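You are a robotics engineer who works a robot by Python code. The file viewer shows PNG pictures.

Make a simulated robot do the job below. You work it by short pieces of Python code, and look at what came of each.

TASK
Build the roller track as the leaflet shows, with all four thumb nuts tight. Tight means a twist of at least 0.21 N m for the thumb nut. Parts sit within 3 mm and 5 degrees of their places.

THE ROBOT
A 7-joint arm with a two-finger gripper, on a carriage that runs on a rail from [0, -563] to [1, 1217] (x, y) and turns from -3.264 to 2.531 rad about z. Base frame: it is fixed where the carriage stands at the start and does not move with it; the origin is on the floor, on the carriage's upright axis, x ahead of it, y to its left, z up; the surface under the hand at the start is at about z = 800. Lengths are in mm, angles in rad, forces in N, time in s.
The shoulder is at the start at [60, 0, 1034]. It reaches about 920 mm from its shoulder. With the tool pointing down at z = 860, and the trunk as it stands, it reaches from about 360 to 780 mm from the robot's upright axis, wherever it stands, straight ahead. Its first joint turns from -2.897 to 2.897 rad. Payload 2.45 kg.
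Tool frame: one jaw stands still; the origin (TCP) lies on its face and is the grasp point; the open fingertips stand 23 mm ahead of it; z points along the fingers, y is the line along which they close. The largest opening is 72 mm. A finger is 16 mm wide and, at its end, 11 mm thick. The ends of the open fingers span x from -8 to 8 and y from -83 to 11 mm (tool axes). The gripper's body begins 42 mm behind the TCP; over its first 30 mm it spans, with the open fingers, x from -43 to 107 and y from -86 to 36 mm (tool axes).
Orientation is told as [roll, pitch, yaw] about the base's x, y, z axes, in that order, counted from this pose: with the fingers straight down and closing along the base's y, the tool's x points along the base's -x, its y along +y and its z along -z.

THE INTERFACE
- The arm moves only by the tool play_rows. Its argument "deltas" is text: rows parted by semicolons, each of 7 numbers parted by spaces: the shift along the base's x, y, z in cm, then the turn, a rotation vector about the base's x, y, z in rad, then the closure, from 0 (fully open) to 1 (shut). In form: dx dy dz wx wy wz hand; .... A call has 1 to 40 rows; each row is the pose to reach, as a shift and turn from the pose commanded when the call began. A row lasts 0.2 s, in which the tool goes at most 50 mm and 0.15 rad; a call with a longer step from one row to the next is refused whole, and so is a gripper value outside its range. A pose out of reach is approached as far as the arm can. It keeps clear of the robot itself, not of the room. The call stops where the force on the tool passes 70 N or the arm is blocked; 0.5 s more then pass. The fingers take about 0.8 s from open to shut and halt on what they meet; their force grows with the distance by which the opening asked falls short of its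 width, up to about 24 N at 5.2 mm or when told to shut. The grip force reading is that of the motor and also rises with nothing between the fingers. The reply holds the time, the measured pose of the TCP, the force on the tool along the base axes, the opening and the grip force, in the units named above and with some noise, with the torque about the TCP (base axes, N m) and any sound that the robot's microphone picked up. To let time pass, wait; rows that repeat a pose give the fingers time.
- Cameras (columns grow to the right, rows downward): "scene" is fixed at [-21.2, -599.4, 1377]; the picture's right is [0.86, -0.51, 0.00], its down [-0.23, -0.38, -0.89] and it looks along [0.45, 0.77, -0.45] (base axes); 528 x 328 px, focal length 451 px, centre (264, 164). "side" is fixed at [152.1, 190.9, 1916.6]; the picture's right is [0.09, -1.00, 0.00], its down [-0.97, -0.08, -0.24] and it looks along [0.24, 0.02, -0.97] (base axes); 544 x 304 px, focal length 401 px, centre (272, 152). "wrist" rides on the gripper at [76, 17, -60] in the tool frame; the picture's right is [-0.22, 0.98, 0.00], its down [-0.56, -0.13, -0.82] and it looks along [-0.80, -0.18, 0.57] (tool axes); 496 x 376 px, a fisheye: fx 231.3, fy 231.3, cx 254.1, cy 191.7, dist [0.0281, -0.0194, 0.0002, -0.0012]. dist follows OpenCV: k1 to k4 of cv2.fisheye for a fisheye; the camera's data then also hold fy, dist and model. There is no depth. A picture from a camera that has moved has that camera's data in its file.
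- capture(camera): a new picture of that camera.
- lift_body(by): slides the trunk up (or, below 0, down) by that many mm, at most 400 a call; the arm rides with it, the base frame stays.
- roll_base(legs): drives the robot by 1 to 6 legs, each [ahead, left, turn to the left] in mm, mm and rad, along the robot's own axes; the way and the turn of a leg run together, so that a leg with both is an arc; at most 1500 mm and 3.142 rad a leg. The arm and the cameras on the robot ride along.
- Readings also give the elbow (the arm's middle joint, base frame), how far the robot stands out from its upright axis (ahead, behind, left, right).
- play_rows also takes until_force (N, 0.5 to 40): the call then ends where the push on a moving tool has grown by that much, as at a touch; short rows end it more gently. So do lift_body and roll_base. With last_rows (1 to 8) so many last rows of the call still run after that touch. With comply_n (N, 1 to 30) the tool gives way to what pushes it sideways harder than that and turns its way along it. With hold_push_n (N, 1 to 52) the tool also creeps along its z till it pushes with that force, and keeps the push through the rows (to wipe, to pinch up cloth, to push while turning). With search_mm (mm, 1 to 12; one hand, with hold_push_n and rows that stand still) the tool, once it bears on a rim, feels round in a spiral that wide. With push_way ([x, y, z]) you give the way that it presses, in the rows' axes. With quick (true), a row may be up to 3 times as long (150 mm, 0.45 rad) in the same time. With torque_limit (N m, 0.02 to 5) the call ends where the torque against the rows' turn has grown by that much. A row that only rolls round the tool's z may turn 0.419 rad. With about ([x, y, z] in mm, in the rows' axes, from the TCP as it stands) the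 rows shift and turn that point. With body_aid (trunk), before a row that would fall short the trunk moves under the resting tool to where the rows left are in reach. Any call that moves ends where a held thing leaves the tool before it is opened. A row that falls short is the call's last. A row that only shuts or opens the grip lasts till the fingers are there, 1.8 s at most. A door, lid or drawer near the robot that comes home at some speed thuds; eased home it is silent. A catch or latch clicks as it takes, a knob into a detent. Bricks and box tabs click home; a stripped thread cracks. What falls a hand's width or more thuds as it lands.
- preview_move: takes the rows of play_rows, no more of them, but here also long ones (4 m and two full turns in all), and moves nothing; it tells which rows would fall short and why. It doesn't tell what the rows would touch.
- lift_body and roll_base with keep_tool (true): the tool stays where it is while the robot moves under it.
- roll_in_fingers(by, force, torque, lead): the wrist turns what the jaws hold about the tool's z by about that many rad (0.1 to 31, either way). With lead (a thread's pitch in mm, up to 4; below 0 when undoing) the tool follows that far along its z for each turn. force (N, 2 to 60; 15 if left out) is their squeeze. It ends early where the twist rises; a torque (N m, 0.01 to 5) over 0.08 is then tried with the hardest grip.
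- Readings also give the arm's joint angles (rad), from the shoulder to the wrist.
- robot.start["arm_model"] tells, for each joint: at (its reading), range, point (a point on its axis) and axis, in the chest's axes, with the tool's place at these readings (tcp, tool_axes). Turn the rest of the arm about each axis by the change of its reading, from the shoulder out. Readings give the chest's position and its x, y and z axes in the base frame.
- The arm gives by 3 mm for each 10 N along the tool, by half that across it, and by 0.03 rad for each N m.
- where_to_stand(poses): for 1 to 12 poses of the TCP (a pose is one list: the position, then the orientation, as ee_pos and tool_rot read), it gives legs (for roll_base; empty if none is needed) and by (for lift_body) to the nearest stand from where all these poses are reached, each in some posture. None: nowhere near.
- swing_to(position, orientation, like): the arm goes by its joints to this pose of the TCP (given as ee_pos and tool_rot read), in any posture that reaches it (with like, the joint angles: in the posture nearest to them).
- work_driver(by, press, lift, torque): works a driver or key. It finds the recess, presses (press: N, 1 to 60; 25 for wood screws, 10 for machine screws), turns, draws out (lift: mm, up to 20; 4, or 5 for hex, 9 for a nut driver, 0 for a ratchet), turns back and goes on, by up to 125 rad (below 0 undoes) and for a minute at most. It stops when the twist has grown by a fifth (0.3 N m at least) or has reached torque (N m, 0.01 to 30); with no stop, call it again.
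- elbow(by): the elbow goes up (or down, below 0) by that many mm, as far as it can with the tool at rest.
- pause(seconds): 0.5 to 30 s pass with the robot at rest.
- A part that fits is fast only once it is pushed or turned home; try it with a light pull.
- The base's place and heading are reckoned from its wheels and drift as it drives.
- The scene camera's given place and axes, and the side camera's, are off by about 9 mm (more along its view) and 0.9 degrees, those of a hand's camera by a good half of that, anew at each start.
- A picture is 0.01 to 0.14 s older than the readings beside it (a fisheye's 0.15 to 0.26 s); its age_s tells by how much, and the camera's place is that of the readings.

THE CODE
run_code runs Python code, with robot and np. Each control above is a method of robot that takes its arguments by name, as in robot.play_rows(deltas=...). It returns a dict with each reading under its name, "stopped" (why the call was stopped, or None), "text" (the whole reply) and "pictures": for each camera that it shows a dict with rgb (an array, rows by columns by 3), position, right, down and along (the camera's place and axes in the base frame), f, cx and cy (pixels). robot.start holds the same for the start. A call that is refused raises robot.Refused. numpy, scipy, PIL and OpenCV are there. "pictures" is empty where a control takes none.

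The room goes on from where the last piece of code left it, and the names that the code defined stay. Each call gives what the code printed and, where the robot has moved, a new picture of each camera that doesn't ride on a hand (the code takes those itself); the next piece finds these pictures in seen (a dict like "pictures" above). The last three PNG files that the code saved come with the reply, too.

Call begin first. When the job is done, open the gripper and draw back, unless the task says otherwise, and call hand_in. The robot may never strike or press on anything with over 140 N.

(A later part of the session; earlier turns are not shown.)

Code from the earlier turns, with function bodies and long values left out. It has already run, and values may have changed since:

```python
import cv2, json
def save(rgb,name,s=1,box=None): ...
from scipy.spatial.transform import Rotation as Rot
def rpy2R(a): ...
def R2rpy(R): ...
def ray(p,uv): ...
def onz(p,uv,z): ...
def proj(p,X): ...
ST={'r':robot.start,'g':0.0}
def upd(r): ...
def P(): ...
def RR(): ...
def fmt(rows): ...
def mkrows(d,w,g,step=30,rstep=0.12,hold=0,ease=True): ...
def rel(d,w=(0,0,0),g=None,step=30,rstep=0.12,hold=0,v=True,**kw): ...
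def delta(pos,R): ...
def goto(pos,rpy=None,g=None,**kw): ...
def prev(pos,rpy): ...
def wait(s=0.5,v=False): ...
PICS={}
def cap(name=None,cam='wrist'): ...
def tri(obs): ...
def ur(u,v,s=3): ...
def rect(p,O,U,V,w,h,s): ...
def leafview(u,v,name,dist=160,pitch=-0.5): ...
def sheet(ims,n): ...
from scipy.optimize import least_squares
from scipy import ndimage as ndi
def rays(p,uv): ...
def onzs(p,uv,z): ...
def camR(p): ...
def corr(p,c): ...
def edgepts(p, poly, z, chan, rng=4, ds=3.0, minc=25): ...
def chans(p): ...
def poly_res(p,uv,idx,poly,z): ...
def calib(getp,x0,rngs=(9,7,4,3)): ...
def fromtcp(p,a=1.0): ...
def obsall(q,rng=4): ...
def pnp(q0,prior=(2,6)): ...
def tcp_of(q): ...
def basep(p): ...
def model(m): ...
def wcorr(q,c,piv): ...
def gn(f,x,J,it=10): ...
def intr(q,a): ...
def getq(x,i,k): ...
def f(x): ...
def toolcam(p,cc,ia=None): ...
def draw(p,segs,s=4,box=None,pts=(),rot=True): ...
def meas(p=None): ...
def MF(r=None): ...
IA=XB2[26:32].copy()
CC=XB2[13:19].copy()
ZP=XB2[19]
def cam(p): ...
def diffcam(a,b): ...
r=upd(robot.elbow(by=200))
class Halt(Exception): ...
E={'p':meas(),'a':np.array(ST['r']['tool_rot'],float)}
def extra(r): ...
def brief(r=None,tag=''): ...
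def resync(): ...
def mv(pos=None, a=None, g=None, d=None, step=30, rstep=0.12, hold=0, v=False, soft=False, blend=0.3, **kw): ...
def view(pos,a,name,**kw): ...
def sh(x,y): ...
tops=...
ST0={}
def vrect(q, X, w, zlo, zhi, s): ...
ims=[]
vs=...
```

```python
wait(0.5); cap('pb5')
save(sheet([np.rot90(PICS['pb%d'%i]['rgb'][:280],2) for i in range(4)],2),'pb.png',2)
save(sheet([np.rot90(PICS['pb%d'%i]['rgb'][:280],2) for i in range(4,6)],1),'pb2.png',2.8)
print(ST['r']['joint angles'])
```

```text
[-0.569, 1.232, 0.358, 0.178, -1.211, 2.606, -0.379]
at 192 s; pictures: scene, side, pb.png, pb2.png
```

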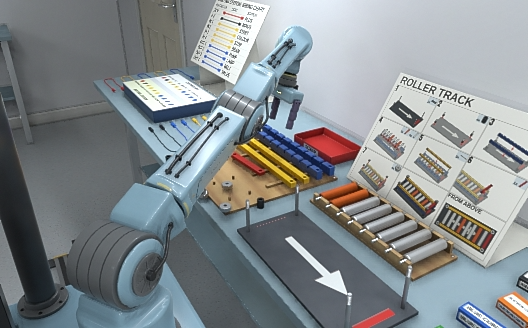

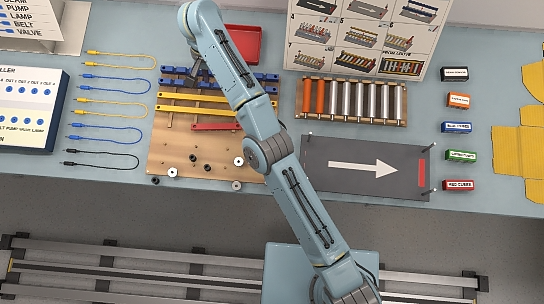

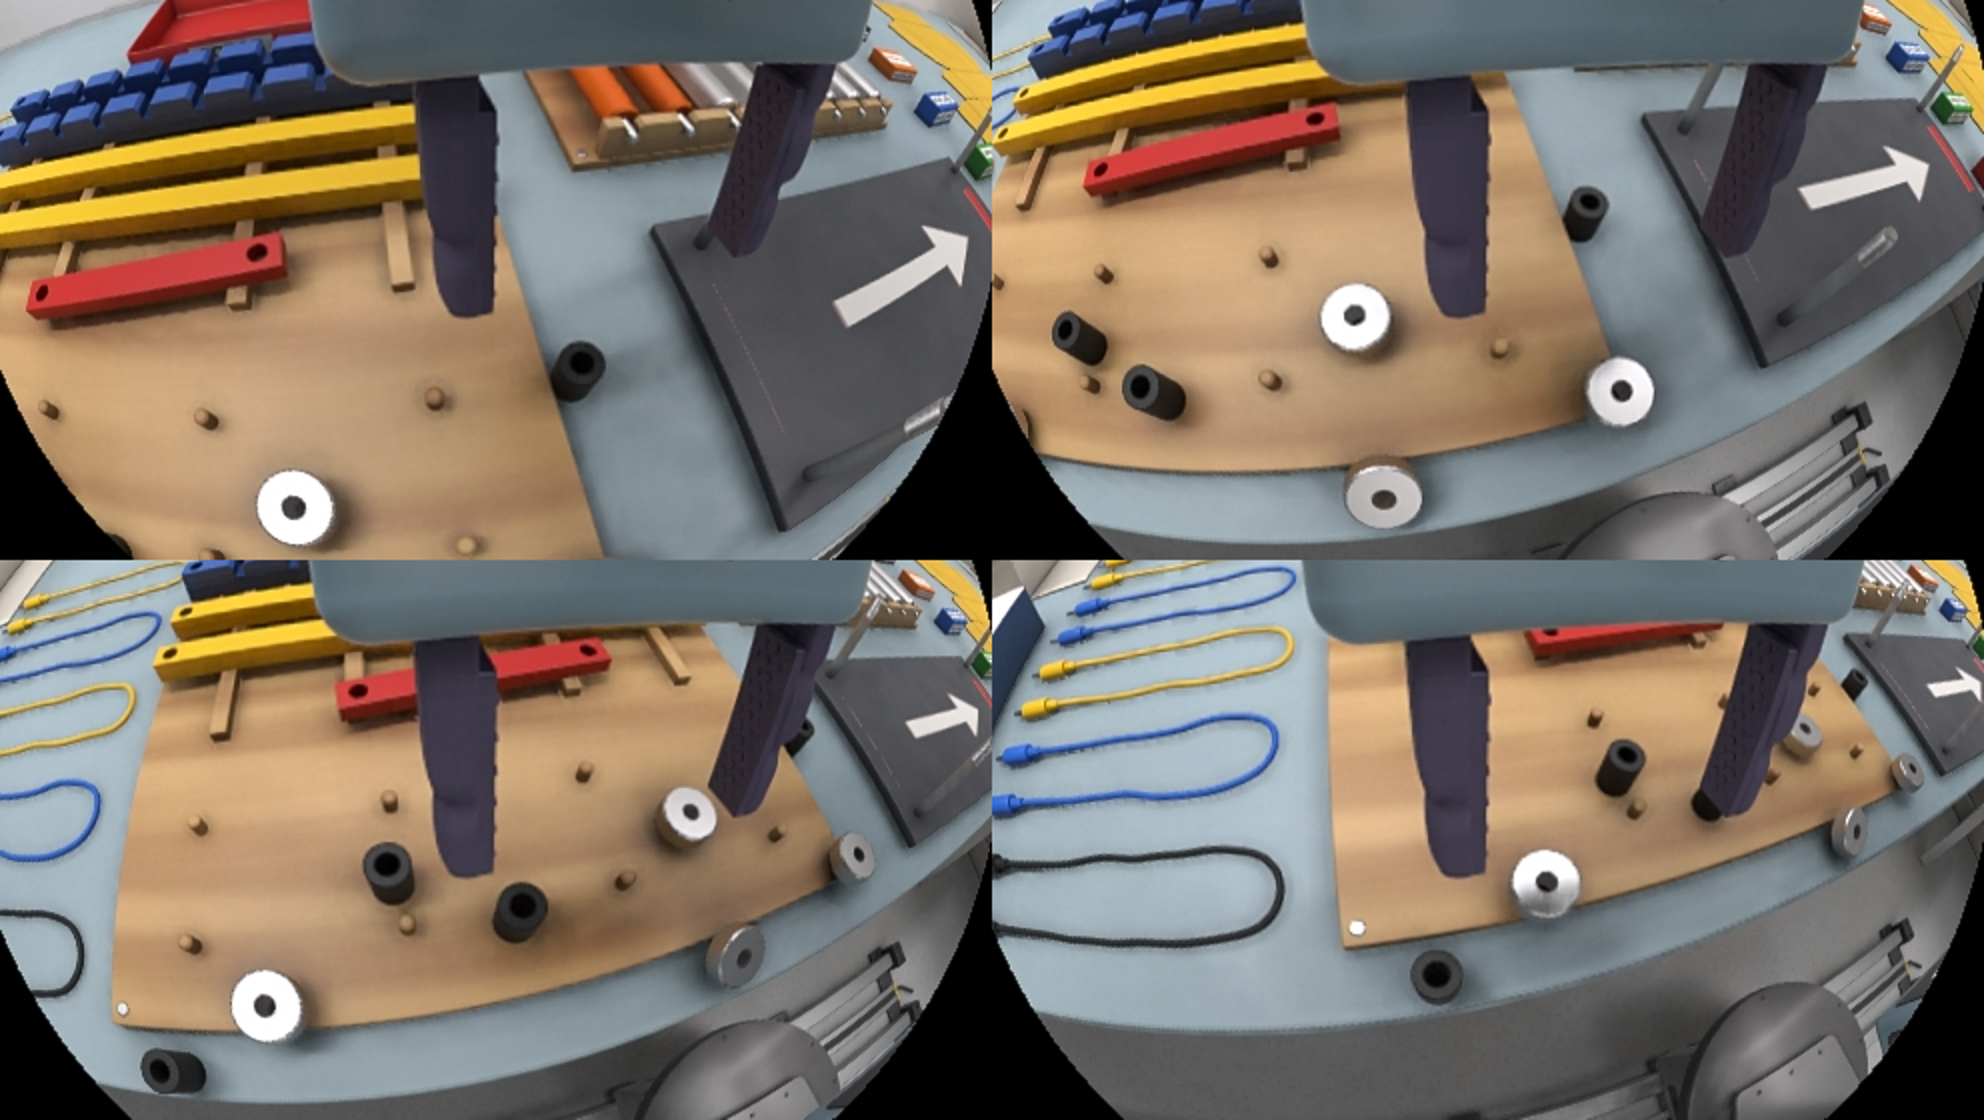

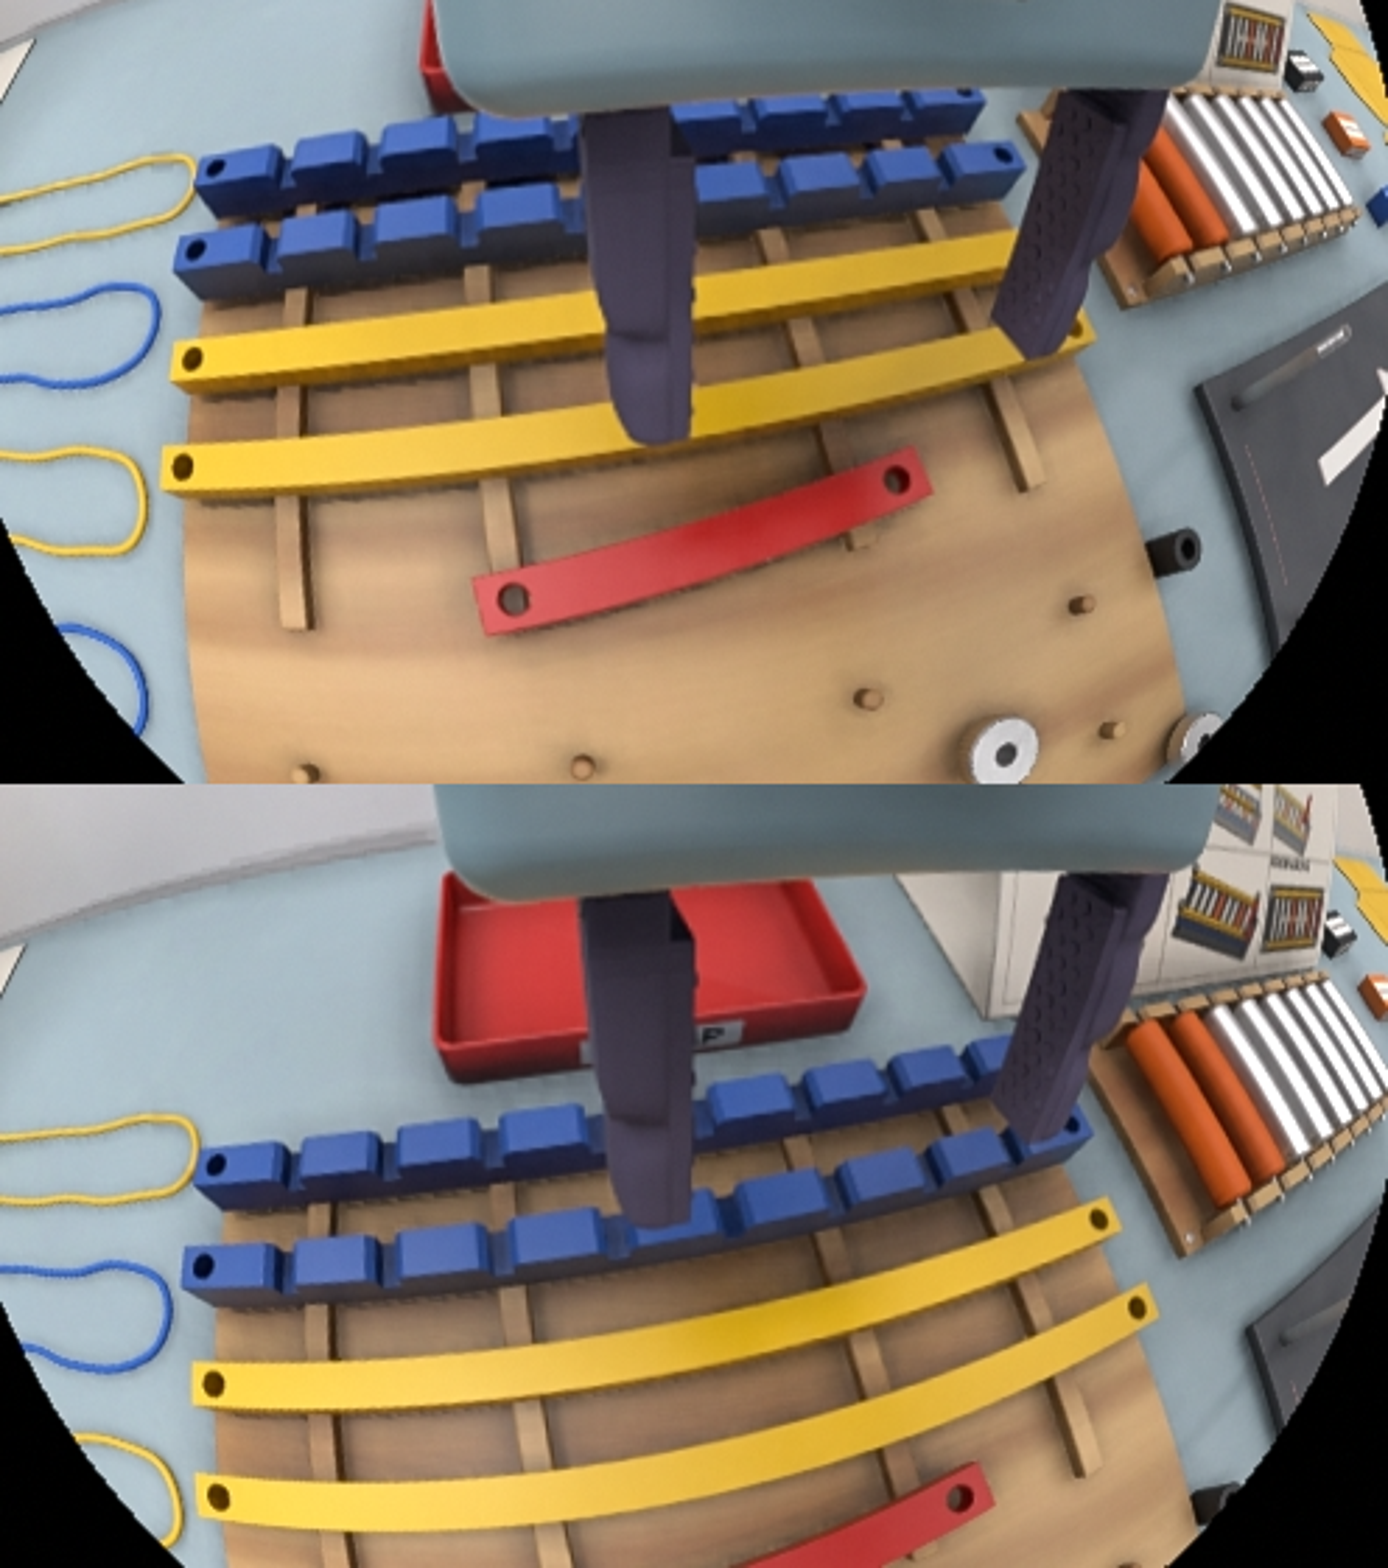

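```python
mv([480,330,980],[0,0,0])
def sb(x,y): return (495.5-(x%992)/2,279.5-(y%560)/2)
def sb2(x,y): return (495.5-x/2.8,279.5-(y%784)/2.8)
F={'sp4':[('pb0',sb(582,363)),('pb1',sb(1589,203)),('pb4',sb2(1187,548))],
'n2':[('pb0',sb(294,508)),('pb1',sb(1354,315)),('pb2',sb(690,813))],
'sp2':[('pb1',sb(1066,328)),('pb2',sb(386,862)),('pb3',sb(1625,754))],
'sp3':[('pb1',sb(1140,385)),('pb2',sb(522,905))],
'n1':[('pb2',sb(264,1005)),('pb3',sb(1546,881))],
'n3':[('pb1',sb(1383,499)),('pb2',sb(744,957)),('pb3',sb(1856,832))],
'n4':[('pb1',sb(1621,390)),('pb2',sb(858,855))],
'sp1':[('pb2',sb(155,1070)),('pb3',sb(1437,975))],
'redL':[('pb0',sb(41,293)),('pb1',sb(1101,171)),('pb2',sb(358,691)),('pb4',sb2(513,598))],
'redR':[('pb0',sb(257,252)),('pb1',sb(1321,119)),('pb2',sb(588,651)),('pb4',sb2(897,479)),('pb5',sb2(960,1498))],
'y2L':[('pb2',sb(169,654)),('pb4',sb2(182,466)),('pb5',sb2(218,1498))],
'y1L':[('pb2',sb(182,612)),('pb4',sb2(192,359)),('pb5',sb2(213,1384))],
'y2R':[('pb4',sb2(1076,329)),('pb5',sb2(1137,1307))],
'b2L':[('pb4',sb2(196,249)),('pb5',sb2(203,1266))],
'b1L':[('pb4',sb2(216,168)),('pb5',sb2(215,1165))],
'b2R':[('pb4',sb2(1004,155)),('pb5',sb2(1072,1124))],
}
PT={}
for k,o in F.items():
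    X,res=tri([(cam(PICS[n]),u) for n,u in o]); PT[k]=X; print(k,X,res)
def top(q,c,z,w,hh=None,s=8,grid=5):
    # top view: picture up = +x, right = -y
    hh=hh or w
    im=rect(q,[c[0]+hh/2,c[1]+w/2,z],[0,-1,0],[-1,0,0],w,hh,s).copy()
    if grid:
        cx,cy=w*s/2,hh*s/2
        for i in range(-int(w/2//grid),int(w/2//grid)+1):
            for j in range(-int(hh/2//grid),int(hh/2//grid)+1):
                cv2.circle(im,(int(cx+i*grid*s),int(cy+j*grid*s)),2 if i==0 and j==0 else 1,(255,0,0) if i==0 and j==0 else (0,255,0),-1)
    return im
ims=[top(cam(PICS[n]),PT[k],PT[k][2],50) for k,n in [('sp4','pb0'),('sp2','pb2'),('sp3','pb2'),('sp1','pb3'),('n2','pb1'),('n1','pb3'),('n4','pb1'),('n3','pb1'),('redL','pb4'),('y2L','pb4'),('b2L','pb5'),('b1L','pb5')]]
save(sheet(ims,4),'tp.png')
```

```text
sp4 [428.65 202.8  822.89] [0.38 0.43 0.71]
n2 [393.42 311.02 824.71] [0.08 0.54 0.5 ]
sp2 [394.7  441.28 831.52] [0.78 0.24 0.78]
sp3 [370.01 396.95 832.27] [0.61 0.61]
n1 [347.83 492.41 825.41] [0.37 0.37]
n3 [325.26 310.98 818.7 ] [0.35 0.42 0.56]
n4 [344.65 219.76 823.27] [0.27 0.27]
sp1 [321.97 539.17 826.53] [1.02 1.02]
redL [485.43 446.37 827.75] [0.45 0.28 0.31 0.41]
redR [497.07 322.5  827.38] [1.2  1.96 0.64 0.5  1.16]
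y2L [533.02 557.23 831.83] [0.29 1.14 0.87]
y1L [572.87 557.87 831.74] [1.47 1.75 0.36]
y2R [531.72 223.8  828.61] [0.84 0.84]
b2L [611.39 554.53 844.56] [1.13 1.13]
b1L [650.95 554.89 843.73] [1.33 1.33]
b2R [610.47 227.84 843.23] [0.23 0.23]
at 194 s; pictures: scene, side, tp.png
```

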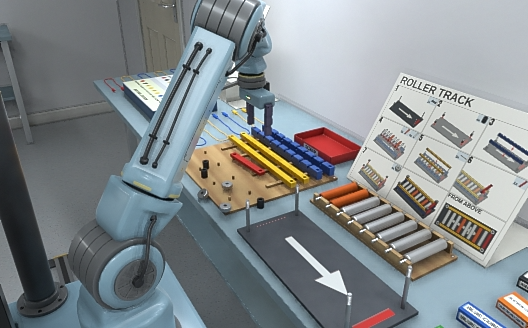

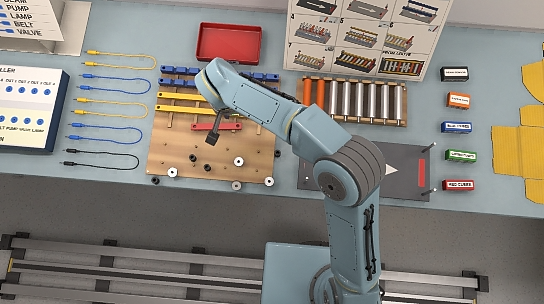

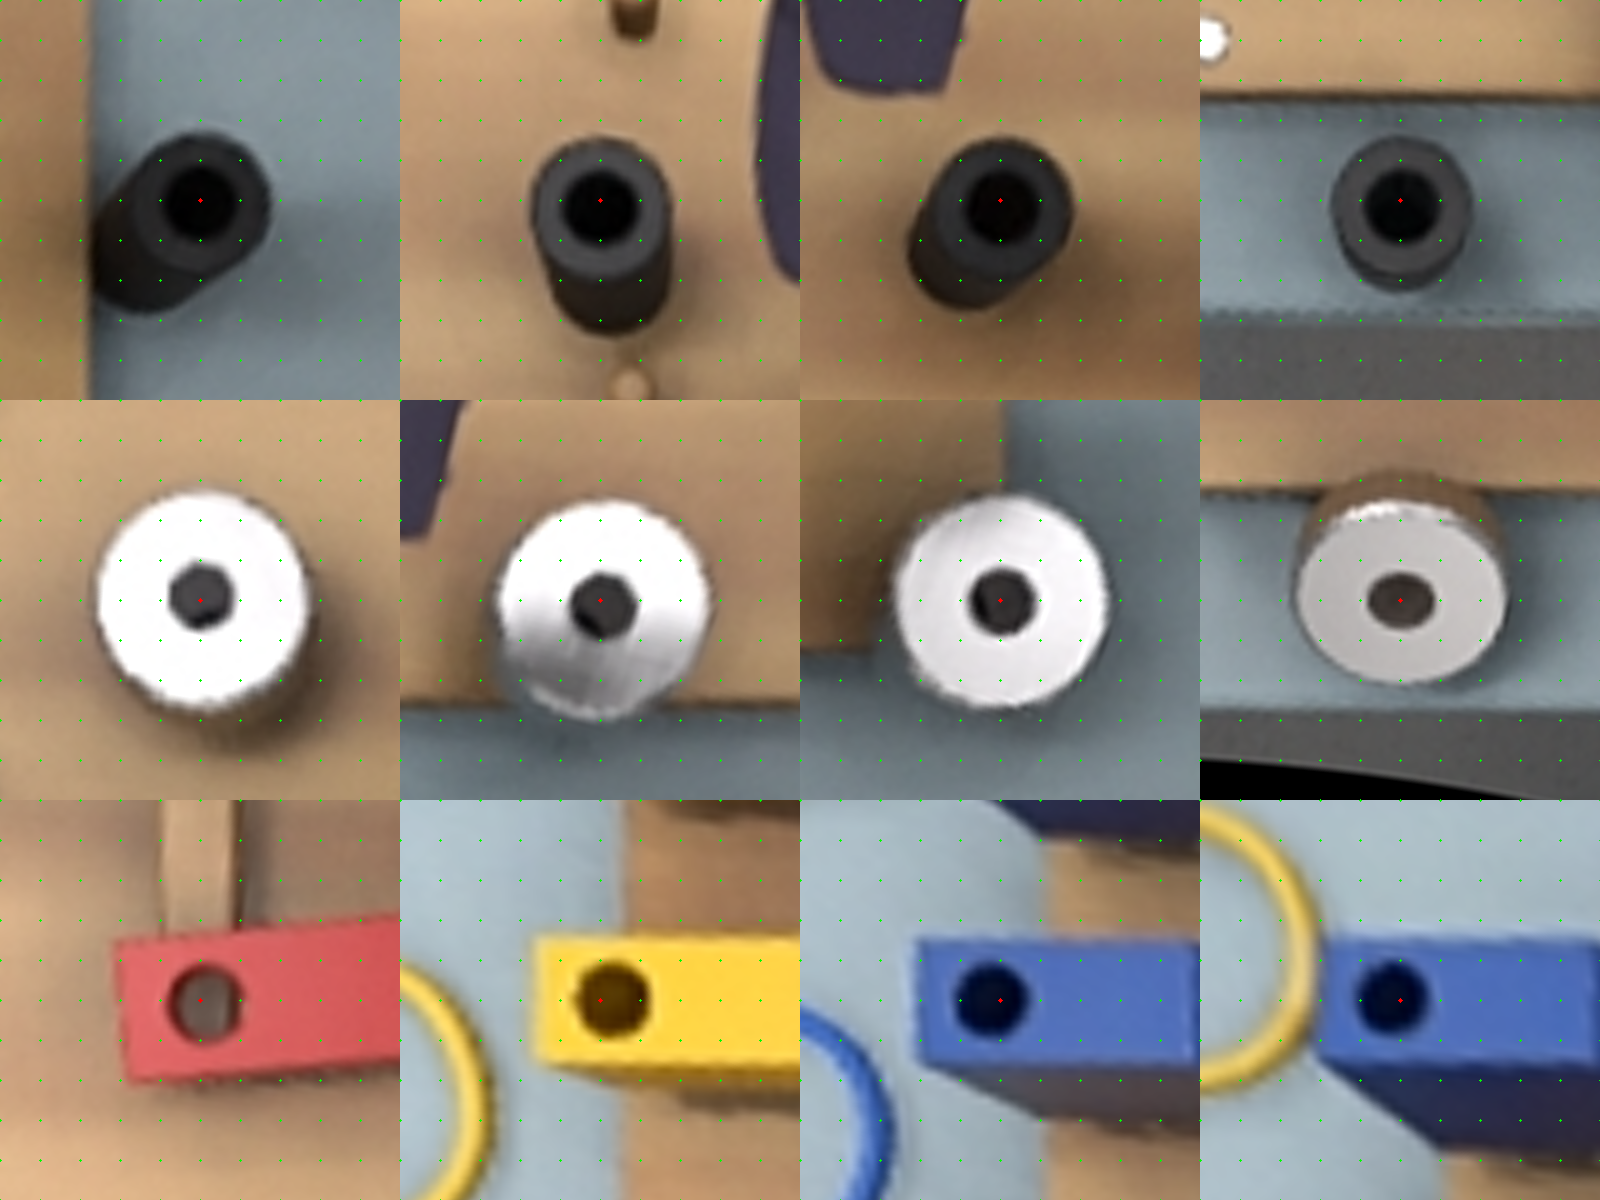

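```python
def G(w): return float(np.clip(1-w/72.,0,1))
def circfit(q,c,z,r,pol=1,chan=None,rng=2.0,fixr=False,arc=None,it=3):
    # pol=+1: brighter outside
    ch=q['rgb'].astype(float).mean(2) if chan is None else chan
    c=np.array(c[:2],float)
    for t in range(it):
        pts=[];gs=[]
        for th in (np.arange(0,360,7.5) if arc is None else arc):
            e=np.array([np.cos(np.radians(th)),np.sin(np.radians(th))]); ss=np.arange(max(r-rng-0.8,0),r+rng+0.81,0.1)
            U=proj(q,np.c_[c+ss[:,None]*e,np.full(len(ss),z)])
            pr=ndi.map_coordinates(ch,[U[:,1],U[:,0]],order=1)
            g=pol*np.gradient(ndi.gaussian_filter1d(pr,2.5))*10
            if pol==0: g=np.abs(np.gradient(ndi.gaussian_filter1d(pr,2.5))*10)
            j=np.argmax(g[6:-6])+6; w=np.maximum(g[j-6:j+7]-0.4*g[j],0)
            if g[j]<=2: continue
            pts.append(c+e*(ss[j-6:j+7]*w).sum()/w.sum()); gs.append(g[j])
        pts=np.array(pts)
        s=least_squares(lambda x:np.linalg.norm(pts-x[:2],axis=1)-(r if fixr else x[2]),np.r_[c,r],loss='cauchy',f_scale=0.2)
        c=s.x[:2]; r=r if fixr else s.x[2]; rng=max(1.0,rng*0.6)
    return np.r_[c,z],r,float(np.median(np.abs(s.fun)))
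def circ(c,r,n=48,R=np.eye(3)):
    t=np.linspace(0,2*np.pi,n); return np.asarray(c)+np.c_[r*np.cos(t),r*np.sin(t),0*t]@R.T
def gam(p,g=0.6):
    p=dict(p); p['rgb']=(255*(p['rgb']/255.)**g).astype(np.uint8); return p
def zoom(q,X,segs=(),half=45,s=8,g=0.7):
    u=proj(q,X); u=np.clip(u,half,[496-half,376-half])
    return draw(gam(q,g),[(q,L,c) for L,c in segs],s,(int(u[0])-half,int(u[1])-half,int(u[0])+half,int(u[1])+half))
def bf(p):
    # tool pose that goes with cam(p)
    return tcp_of(cam(p))
X=PT['sp4']
mv([X[0],X[1]+11,930],[0,0,0],g=G(34))
p=view([X[0],X[1]+11,X[2]+23+12],[0,0,0],'g1',v=True); q=cam(p)
c,r,e=circfit(q,X,X[2],4.75); print(c,r,e); c2,r2,e2=circfit(q,c,X[2],9,arc=np.arange(-80,81,6)); print(c2,r2,e2); print(bf(p)[0])
save(zoom(q,X,[(circ(c,r),(0,255,0)),(circ(c,9),(255,0,0)),(circ(c-[0,0,22],9),(255,255,0))],60,7),'z.png')
```

```text
t 197.0 pos [431.3, 214.2, 857.5] est [429.4 213.9 857.8] rot [-0.007, 0.002, 0.007] F [-0.2, 0.8, -0.5] T [-0.04, 0.02, 0.0] w 34.0 gf 0.1
[429.14 201.99 822.89] 4.5907717784049815 0.07818440079741373
[428.8  202.09 822.89] 9.054775048147151 0.0508234697260459
[431.26 214.06 857.12]
at 197 s; pictures: scene, side, z.png
```

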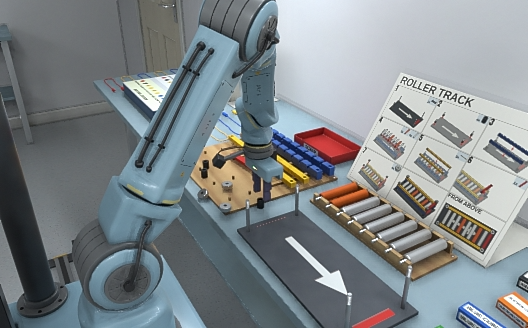

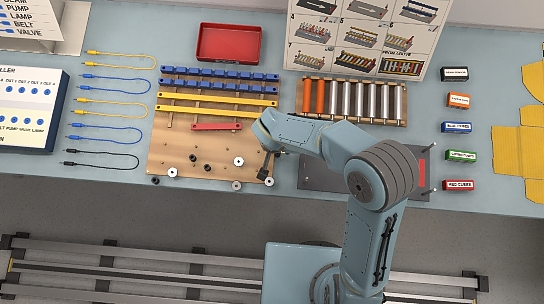

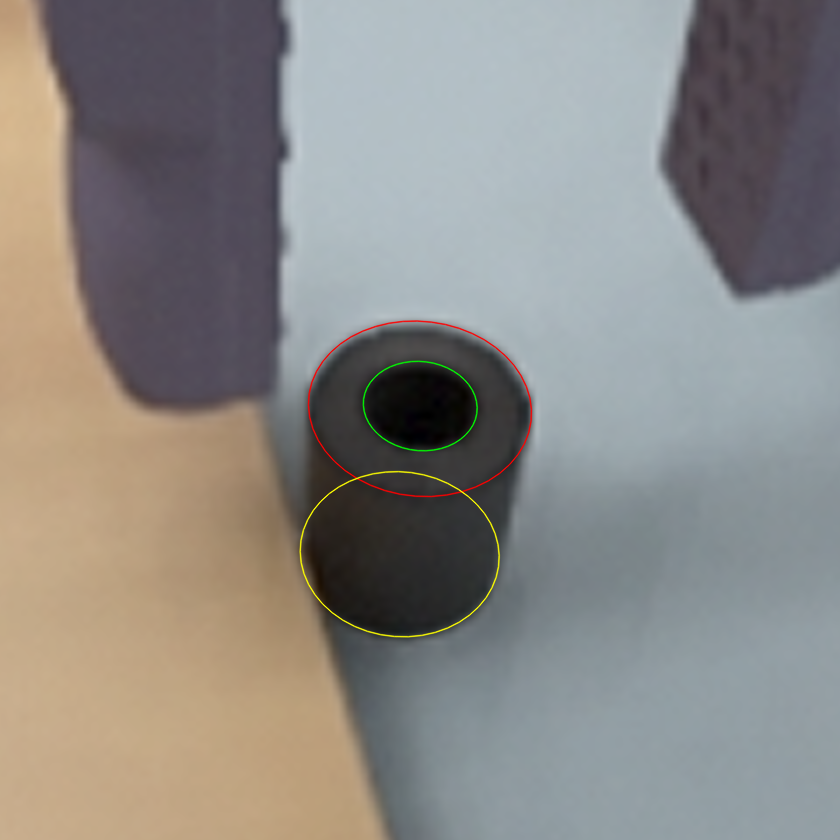

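```python
def tc(p):
    # the camera in the tool frame
    return toolcam(p,CC,IA)
c=(c+c2)/2
t=np.array([c[0],c[1]+9+0.8,c[2]-11+23]); d=t-bf(p)[0]
mv(d=[d[0],d[1],0],hold=1); r=mv(d=[0,0,d[2]],step=5,until_force=4,v=True)
mv(g=G(10),hold=5,v=True)
p=cap('g2'); qt=tc(p)
ci,r,e=circfit(qt,[0,-9],12,4.6); print(ci,r,e)
mv(d=[0,0,10],step=5,v=True); mv(pos=[None,None,930]); wait(0.5,True)
p=cap('g3'); qt=tc(p)
ci,r,e=circfit(qt,[0,-9],12,4.6); print(ci,r,e)
save(np.hstack([zoom(tc(PICS[k]),ci,[(circ(ci,r),(0,255,0)),(circ(ci,9),(255,0,0)),(circ(ci+[0,0,22],9),(255,255,0))],60,7) for k in ('g2','g3')]),'z.png')
```

```text
t 199.6 pos [428.6, 211.3, 834.4] est [427.6 211.6 835. ] rot [-0.004, 0.003, 0.003] F [-0.1, 0.2, 0.0] T [-0.01, 0.03, 0.02] w 34.0 gf 0.1
 t 201.3 pos [428.3, 210.9, 834.2] est [427.6 211.6 835. ] rot [-0.004, 0.003, 0.003] F [-0.02, -0.05, 0.25] T [0.0, -0.01, 0.01] w 16.8 gf 16.4
[-1.93 -8.07 12.  ] 4.564359902023409 0.11887875336620102
 t 202.1 pos [427.8, 211.6, 844.0] est [427.7 211.6 844.7] rot [-0.004, 0.003, 0.003] F [-0.1, -0.4, 0.7] T [0.01, 0.01, 0.0] w 16.8 gf 16.4
 t 203.8 pos [427.4, 211.9, 930.3] est [427.6 211.7 930.2] rot [-0.004, 0.003, 0.003] F [-0.11, 0.22, 0.28] T [-0.02, -0.01, -0.02] w 16.8 gf 16.0
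[-1.92 -8.16 12.  ] 4.6407351649321695 0.13488348057951738
at 204 s; pictures: scene, side, z.png
```

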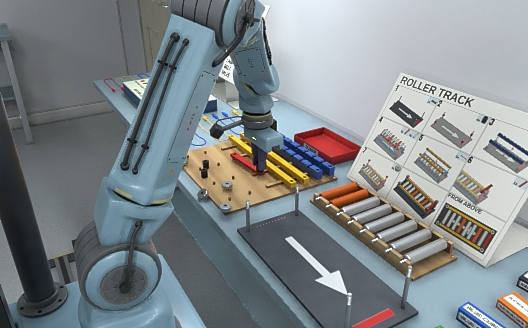

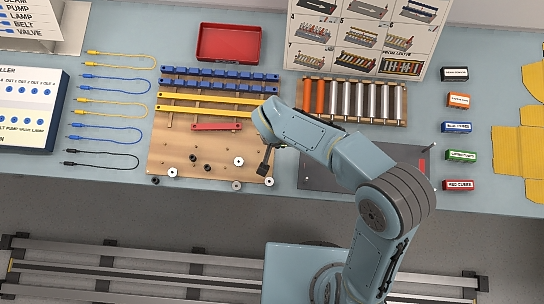

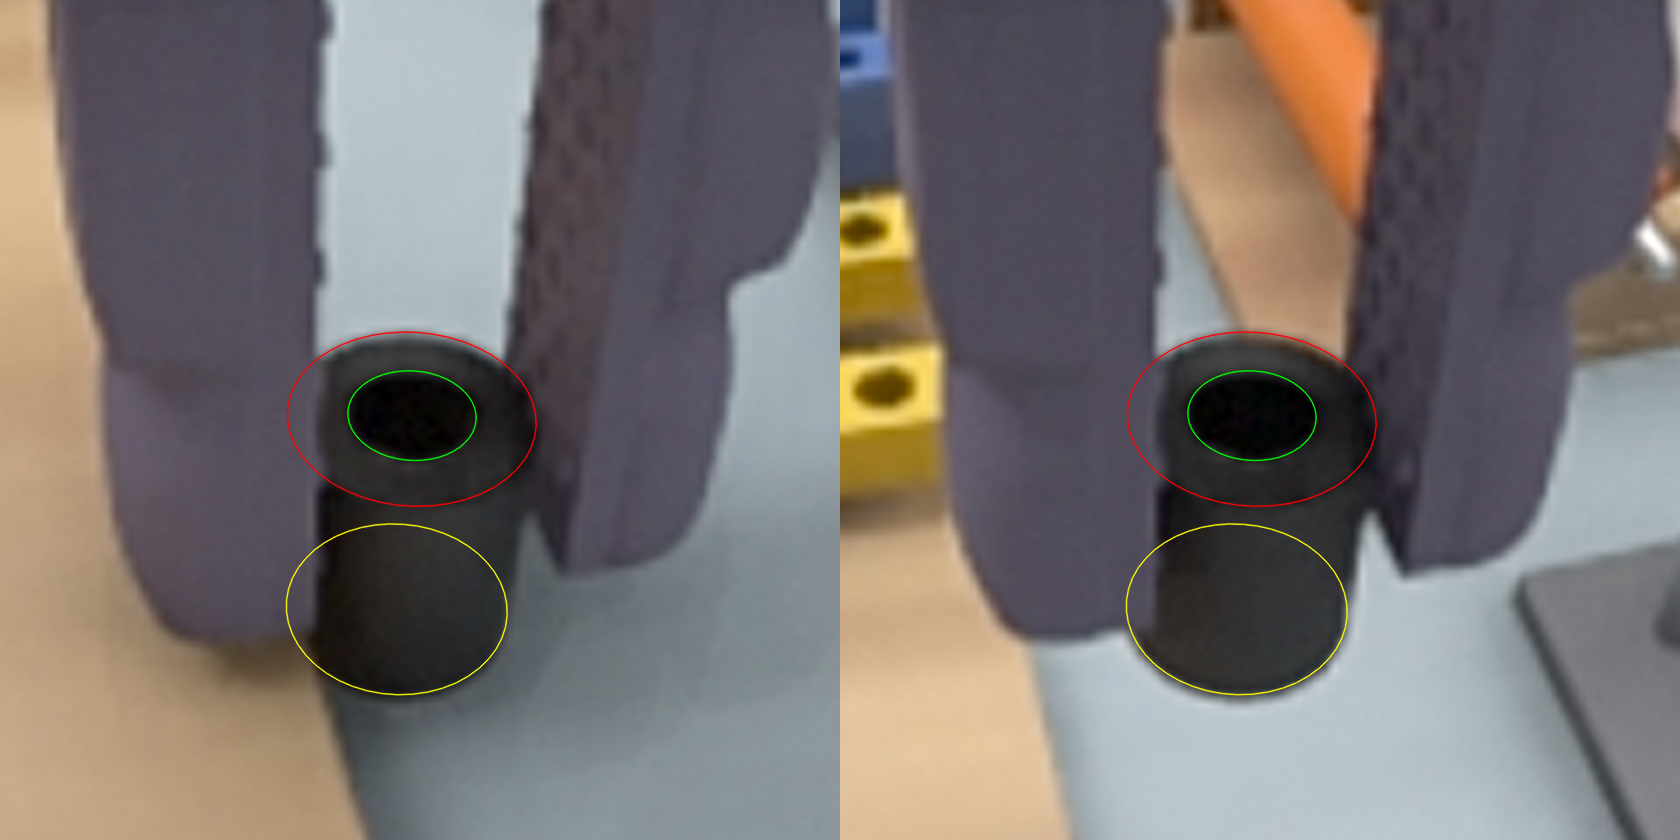

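```python
def cylfit(q,c,r,ztop,zbot,far=np.arange(145,216,5),near=np.arange(-60,31,5)):
    # held cylinder in the tool frame: far top rim and near bottom rim
    a,_,e1=circfit(q,c,ztop,r,pol=0,fixr=True,arc=far,rng=2.5); b,_,e2=circfit(q,c,zbot,r,pol=0,fixr=True,arc=near,rng=2.5)
    return a,b,e1,e2
print(cylfit(tc(PICS['g3']),[-1,-8.2],9,11.4,33.4))
H=np.array([-0.7,-8.2,33.4])
def over(stud,H,a,gap):
    return np.array(stud)+[0,0,gap]-rpy2R(a)@H
t=over(ST0['FL'],H,[0,0,0],22)
mv([None,None,t[2]+5]); p=view(t,[0,0,0],'s1',v=True)
def studlook(p,X,H=None,show=True):
    q=cam(p); 
    c,r,e=circfit(q,X,X[2],3.0,pol=0,rng=1.2)
    t,R=bf(p); segs=[(circ(c,r),(0,255,0)),(circ(c-[0,0,2],4),(255,0,0)),(circ([c[0],c[1],ZP],4),(255,0,0)),(circ(c-[0,0,20],4),(255,0,0))]
    if H is not None:
        hb=t+R@H; segs.append((circ(hb,4.7),(255,255,0))); print('held',hb,'stud',c,'r %.2f e %.2f'%(r,e),'diff',c-hb)
    im=zoom(q,c-[0,0,15],segs,55,7,1.0)
    return c,im
c,im=studlook(p,ST0['FL'],H); save(im,'z.png')
```

```text
(array([-1.11, -8.27, 11.4 ]), array([-0.92, -7.78, 33.4 ]), 0.15800347088876343, 0.03152077334222447)
 t 205.9 pos [473.4, 126.2, 944.1] est [473.2 126.  944.2] rot [-0.004, 0.003, 0.003] F [0.4, -0.9, -0.2] T [0.03, 0.03, -0.02] w 16.8 gf 15.9
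held [473.72 117.92 910.73] stud [473.28 117.5  888.88] r 3.11 e 0.11 diff [ -0.45  -0.42 -21.85]
at 206 s; pictures: scene, side, z.png
```

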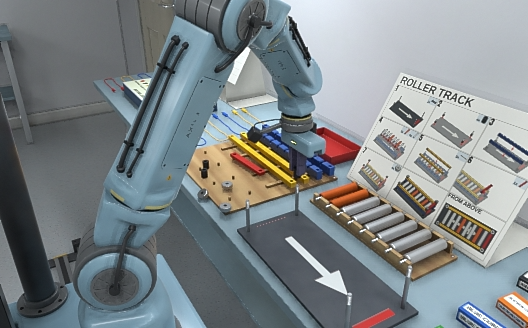

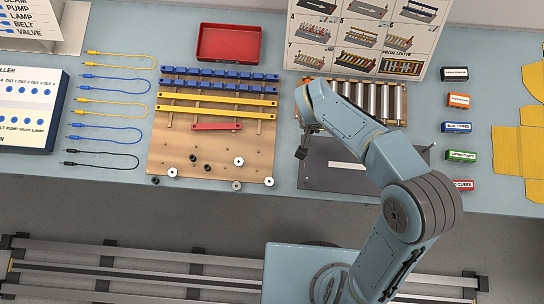

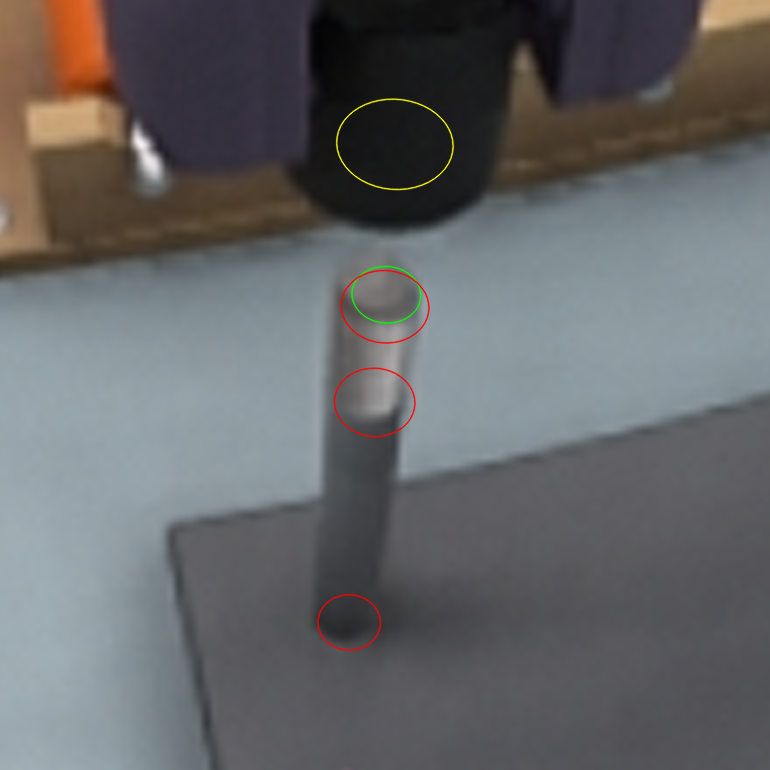

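```python
def stretch(im):
    f=im.astype(float); lo,hi=np.percentile(f,0.5),np.percentile(f,99.5); return np.clip((f-lo)/(hi-lo+1e-6)*255,0,255).astype(np.uint8)
def topm(q,c,z,w=20,s=20,rs=(3,4)):
    im=stretch(rect(q,[c[0]+w/2,c[1]+w/2,z],[0,-1,0],[-1,0,0],w,w,s)).copy(); m=int(w*s/2)
    for r in rs:
        for th in np.arange(0,360,15): cv2.circle(im,(int(round(m+r*s*np.cos(np.radians(th)))),int(round(m+r*s*np.sin(np.radians(th))))),1,(0,255,0),-1)
    cv2.drawMarker(im,(m,m),(255,0,0),cv2.MARKER_CROSS,20,1)
    return im
def studview(p,c,ztop,zfoot=None):
    q=cam(p)
    return np.hstack([topm(q,c,ztop,rs=(3,)),topm(q,c,ztop-10,rs=(4,)),topm(q,c,ZP if zfoot is None else zfoot,rs=(4,))])
save(np.vstack([studview(PICS['s1'],[474.7,118.2],888.9),studview(PICS['stFL0'],[474.7,118.2],888.9),studview(PICS['stFL1'],[474.7,118.2],888.9)]),'z.png')
```

```text
at 206 s; pictures: z.png
```

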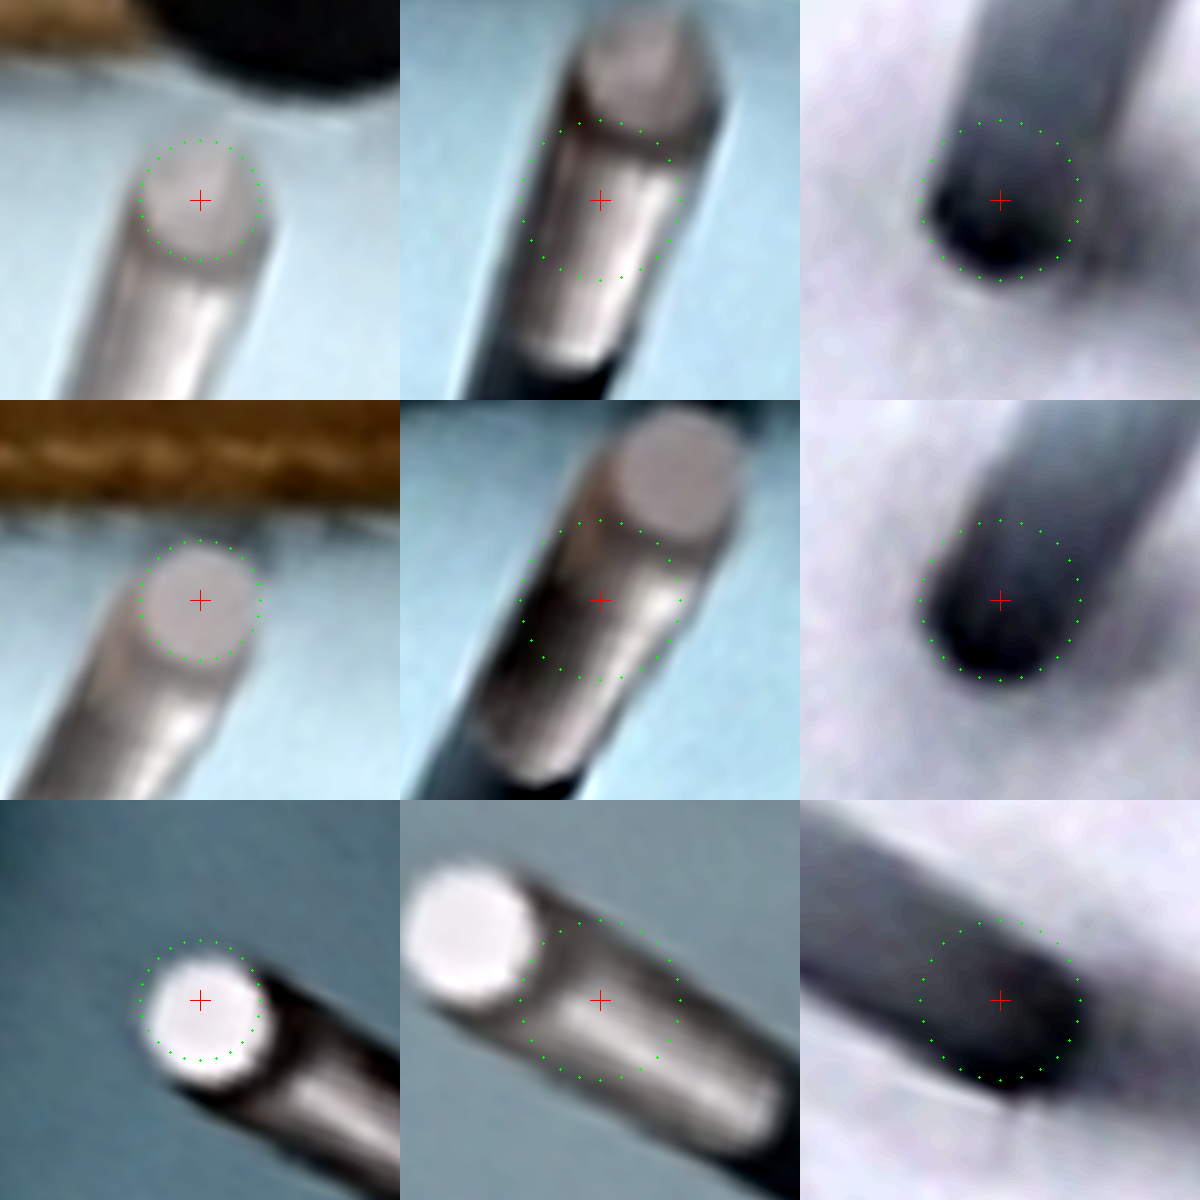

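```python
mv(d=[0.8,-0.1,-17],step=6,blend=0,hold=2,v=True)
r=mv(d=[0,0,-15],step=1,until_force=3,blend=0,hold=0,v=True)
wait(0.6,True)
p=cap('s2'); save(zoom(cam(p),[474,118,885],[],60,7,0.8),'z.png')
```

```text
t 207.7 pos [473.6, 126.6, 927.3] est [474.  125.9 927.2] rot [-0.004, 0.003, 0.003] F [0.23, -0.03, 0.26] T [0.0, 0.03, -0.03] w 16.8 gf 16.2
 t 211.0 pos [475.0, 125.5, 913.3] est [474.  125.9 912.2] rot [-0.004, 0.003, 0.003] F [0.1, 0.0, -0.6] T [0.03, 0.01, 0.0] w 16.8 gf 16.3
 t 211.6 pos [474.9, 125.5, 913.3] est [474.  125.9 912.2] rot [-0.004, 0.003, 0.003] F [0.07, 0.3, -0.12] T [0.0, 0.02, 0.02] w 16.8 gf 16.2
at 212 s; pictures: scene, side, z.png
```

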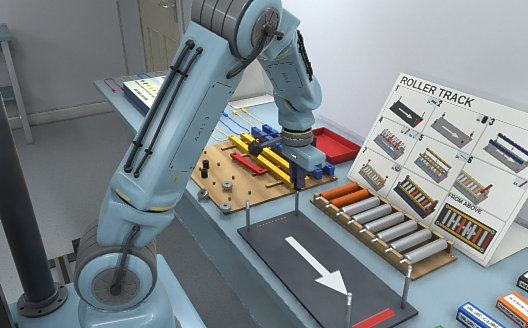

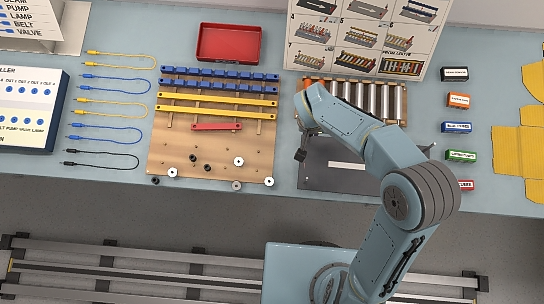

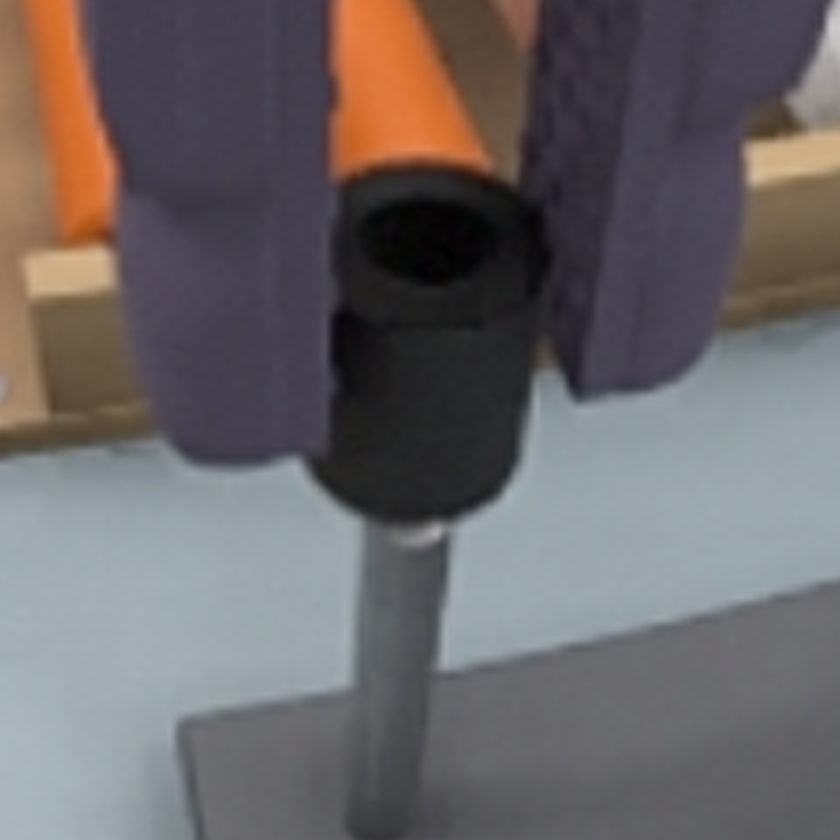

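```python
r=mv(pos=[None,None,856],step=4,until_force=4,blend=0,v=True)
wait(0.5,True)
r=mv(pos=[None,None,849.5],step=1,until_force=3,blend=0,v=True)
wait(0.5,True)
p=cap('s3'); save(np.rot90(p['rgb'],2),'z.png',2)
```

```text
t 212.9 pos [473.8, 126.2, 904.3] est [473.7 126.1 904.6] rot [-0.004, 0.003, 0.003] F [0.5, 0.1, 0.7] T [-0.02, 0.01, 0.01] w 16.8 gf 16.2
    stopped in row 4: the force on the tool changed by as much as was asked; the commanded pose now lies on the row's line, as far along as the tool got
 t 213.4 pos [473.8, 126.2, 904.3] est [473.7 126.1 904.6] rot [-0.004, 0.003, 0.003] F [-0.13, 0.07, -0.18] T [0.02, 0.03, -0.01] w 16.8 gf 16.5
Traceback (most recent call last):
  File "code33", line 4, in <module>
    r=mv(pos=[None,None,849.5],step=1,until_force=3,blend=0,v=True)
  File "code23", line 30, in mv
    r=upd(robot.play_rows(deltas=fmt(rows),**kw))
          ~~~~~~~~~~~~~~~^^^^^^^^^^^^^^^^^^^^^^^
Refused: the rows must be a list of 1 to 40 entries
at 213 s; pictures: scene, side
```

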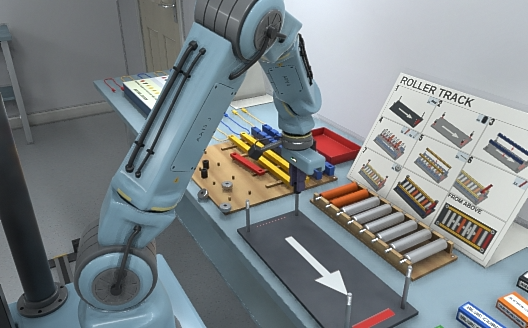

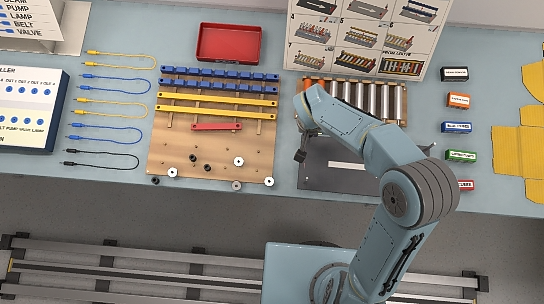

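```python
for i in range(6):
    r=mv(d=[0,0,-0.8],hold=4,blend=0); print(np.round(E['p'],1),P(),MF(),r['torque'])
    if MF()[2]>4: break
p=cap('s3'); save(zoom(cam(p),[474,118,875],[],60,7,0.8),'z.png')
```

```text
[473.7 126.1 903.8] [473.8 126.2 904.3] [ 0.03  0.18 -0.01] [0.01, 0.02, 0.0]
[473.7 126.1 903. ] [473.8 126.2 904.2] [-0.13 -0.25  2.66] [-0.04, -0.03, -0.01]
[473.7 126.1 902.2] [473.8 126.3 904.2] [-0.21 -0.22  5.78] [-0.05, 0.01, 0.01]
at 217 s; pictures: scene, side, z.png
```

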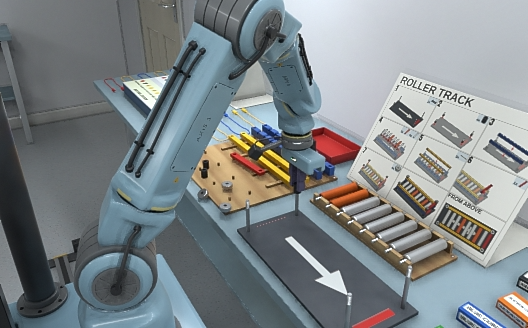

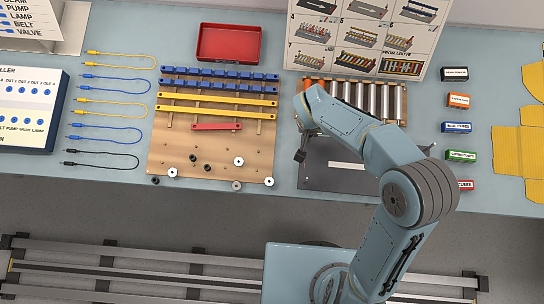

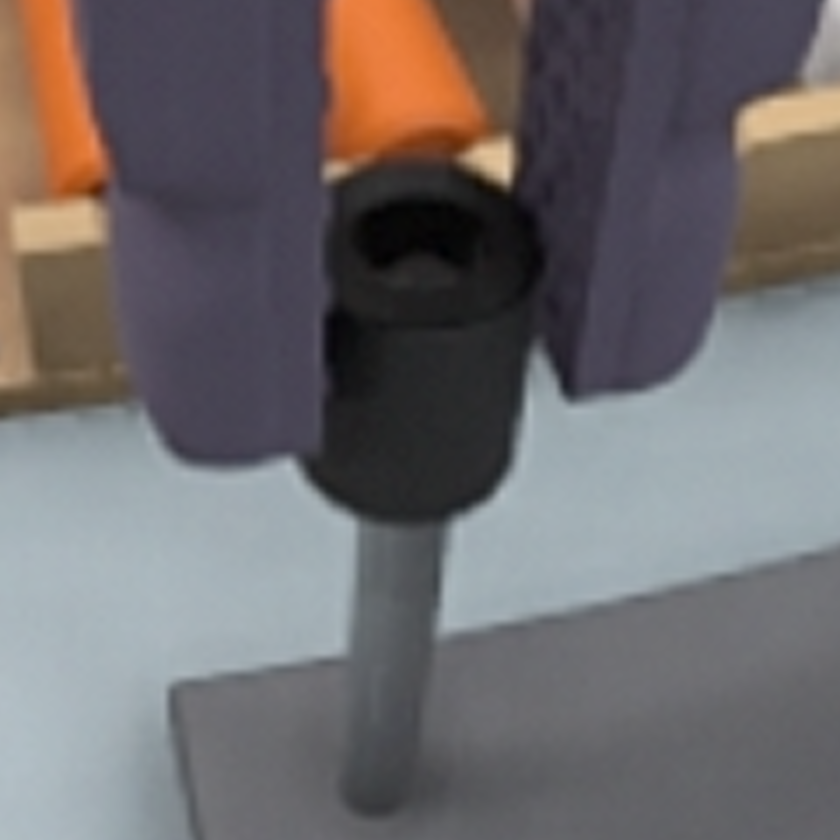

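```python
p=PICS['s3']; qt=tc(p)
def toptool(p,c,z,w=24,s=20,rs=(3,4.7,9)):
    q=tc(p)
    im=stretch(np.asarray(gam({'rgb':rect(q,[c[0]-w/2,c[1]+w/2,z],[0,-1,0],[1,0,0],w,w,s)},0.5)['rgb'])).copy(); m=int(w*s/2)
    for r in rs:
        for th in np.arange(0,360,10): cv2.circle(im,(int(round(m+r*s*np.cos(np.radians(th)))),int(round(m+r*s*np.sin(np.radians(th))))),1,(0,255,0),-1)
    cv2.drawMarker(im,(m,m),(255,0,0),cv2.MARKER_CROSS,20,1)
    return im
save(np.hstack([toptool(p,[-0.9,-8.1],11.4,rs=(4.7,9)),toptool(p,[-0.9,-8.1],15.3,rs=(3,)),toptool(p,[-0.9,-8.1],33.4,rs=(4,9))]),'z.png')
mv(d=[0,0,3.5],hold=2,blend=0)
def probe(axis,lim=1.2,st=0.5,n=7):
    out=[]
    for sg in (1,-1):
        k=0
        for i in range(n):
            d=np.zeros(3); d[axis]=sg*st; mv(d=d,hold=4,blend=0); k+=1; F=MF()
            out.append((round(E['p'][axis],1),round(F[axis],2)))
            if -sg*F[axis]>lim: break
        d=np.zeros(3); d[axis]=-sg*st*k; mv(d=d,hold=1,blend=0)
    print(axis,out)
probe(0); probe(1)
```

```text
0 [(np.float64(474.2), np.float64(0.2)), (np.float64(474.7), np.float64(-2.36)), (np.float64(473.2), np.float64(0.03)), (np.float64(472.7), np.float64(0.31)), (np.float64(472.2), np.float64(1.93))]
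1 [(np.float64(126.6), np.float64(-0.26)), (np.float64(127.1), np.float64(-2.15)), (np.float64(125.6), np.float64(-0.2)), (np.float64(125.1), np.float64(0.1)), (np.float64(124.6), np.float64(2.04))]
at 231 s; pictures: scene, side, z.png
```

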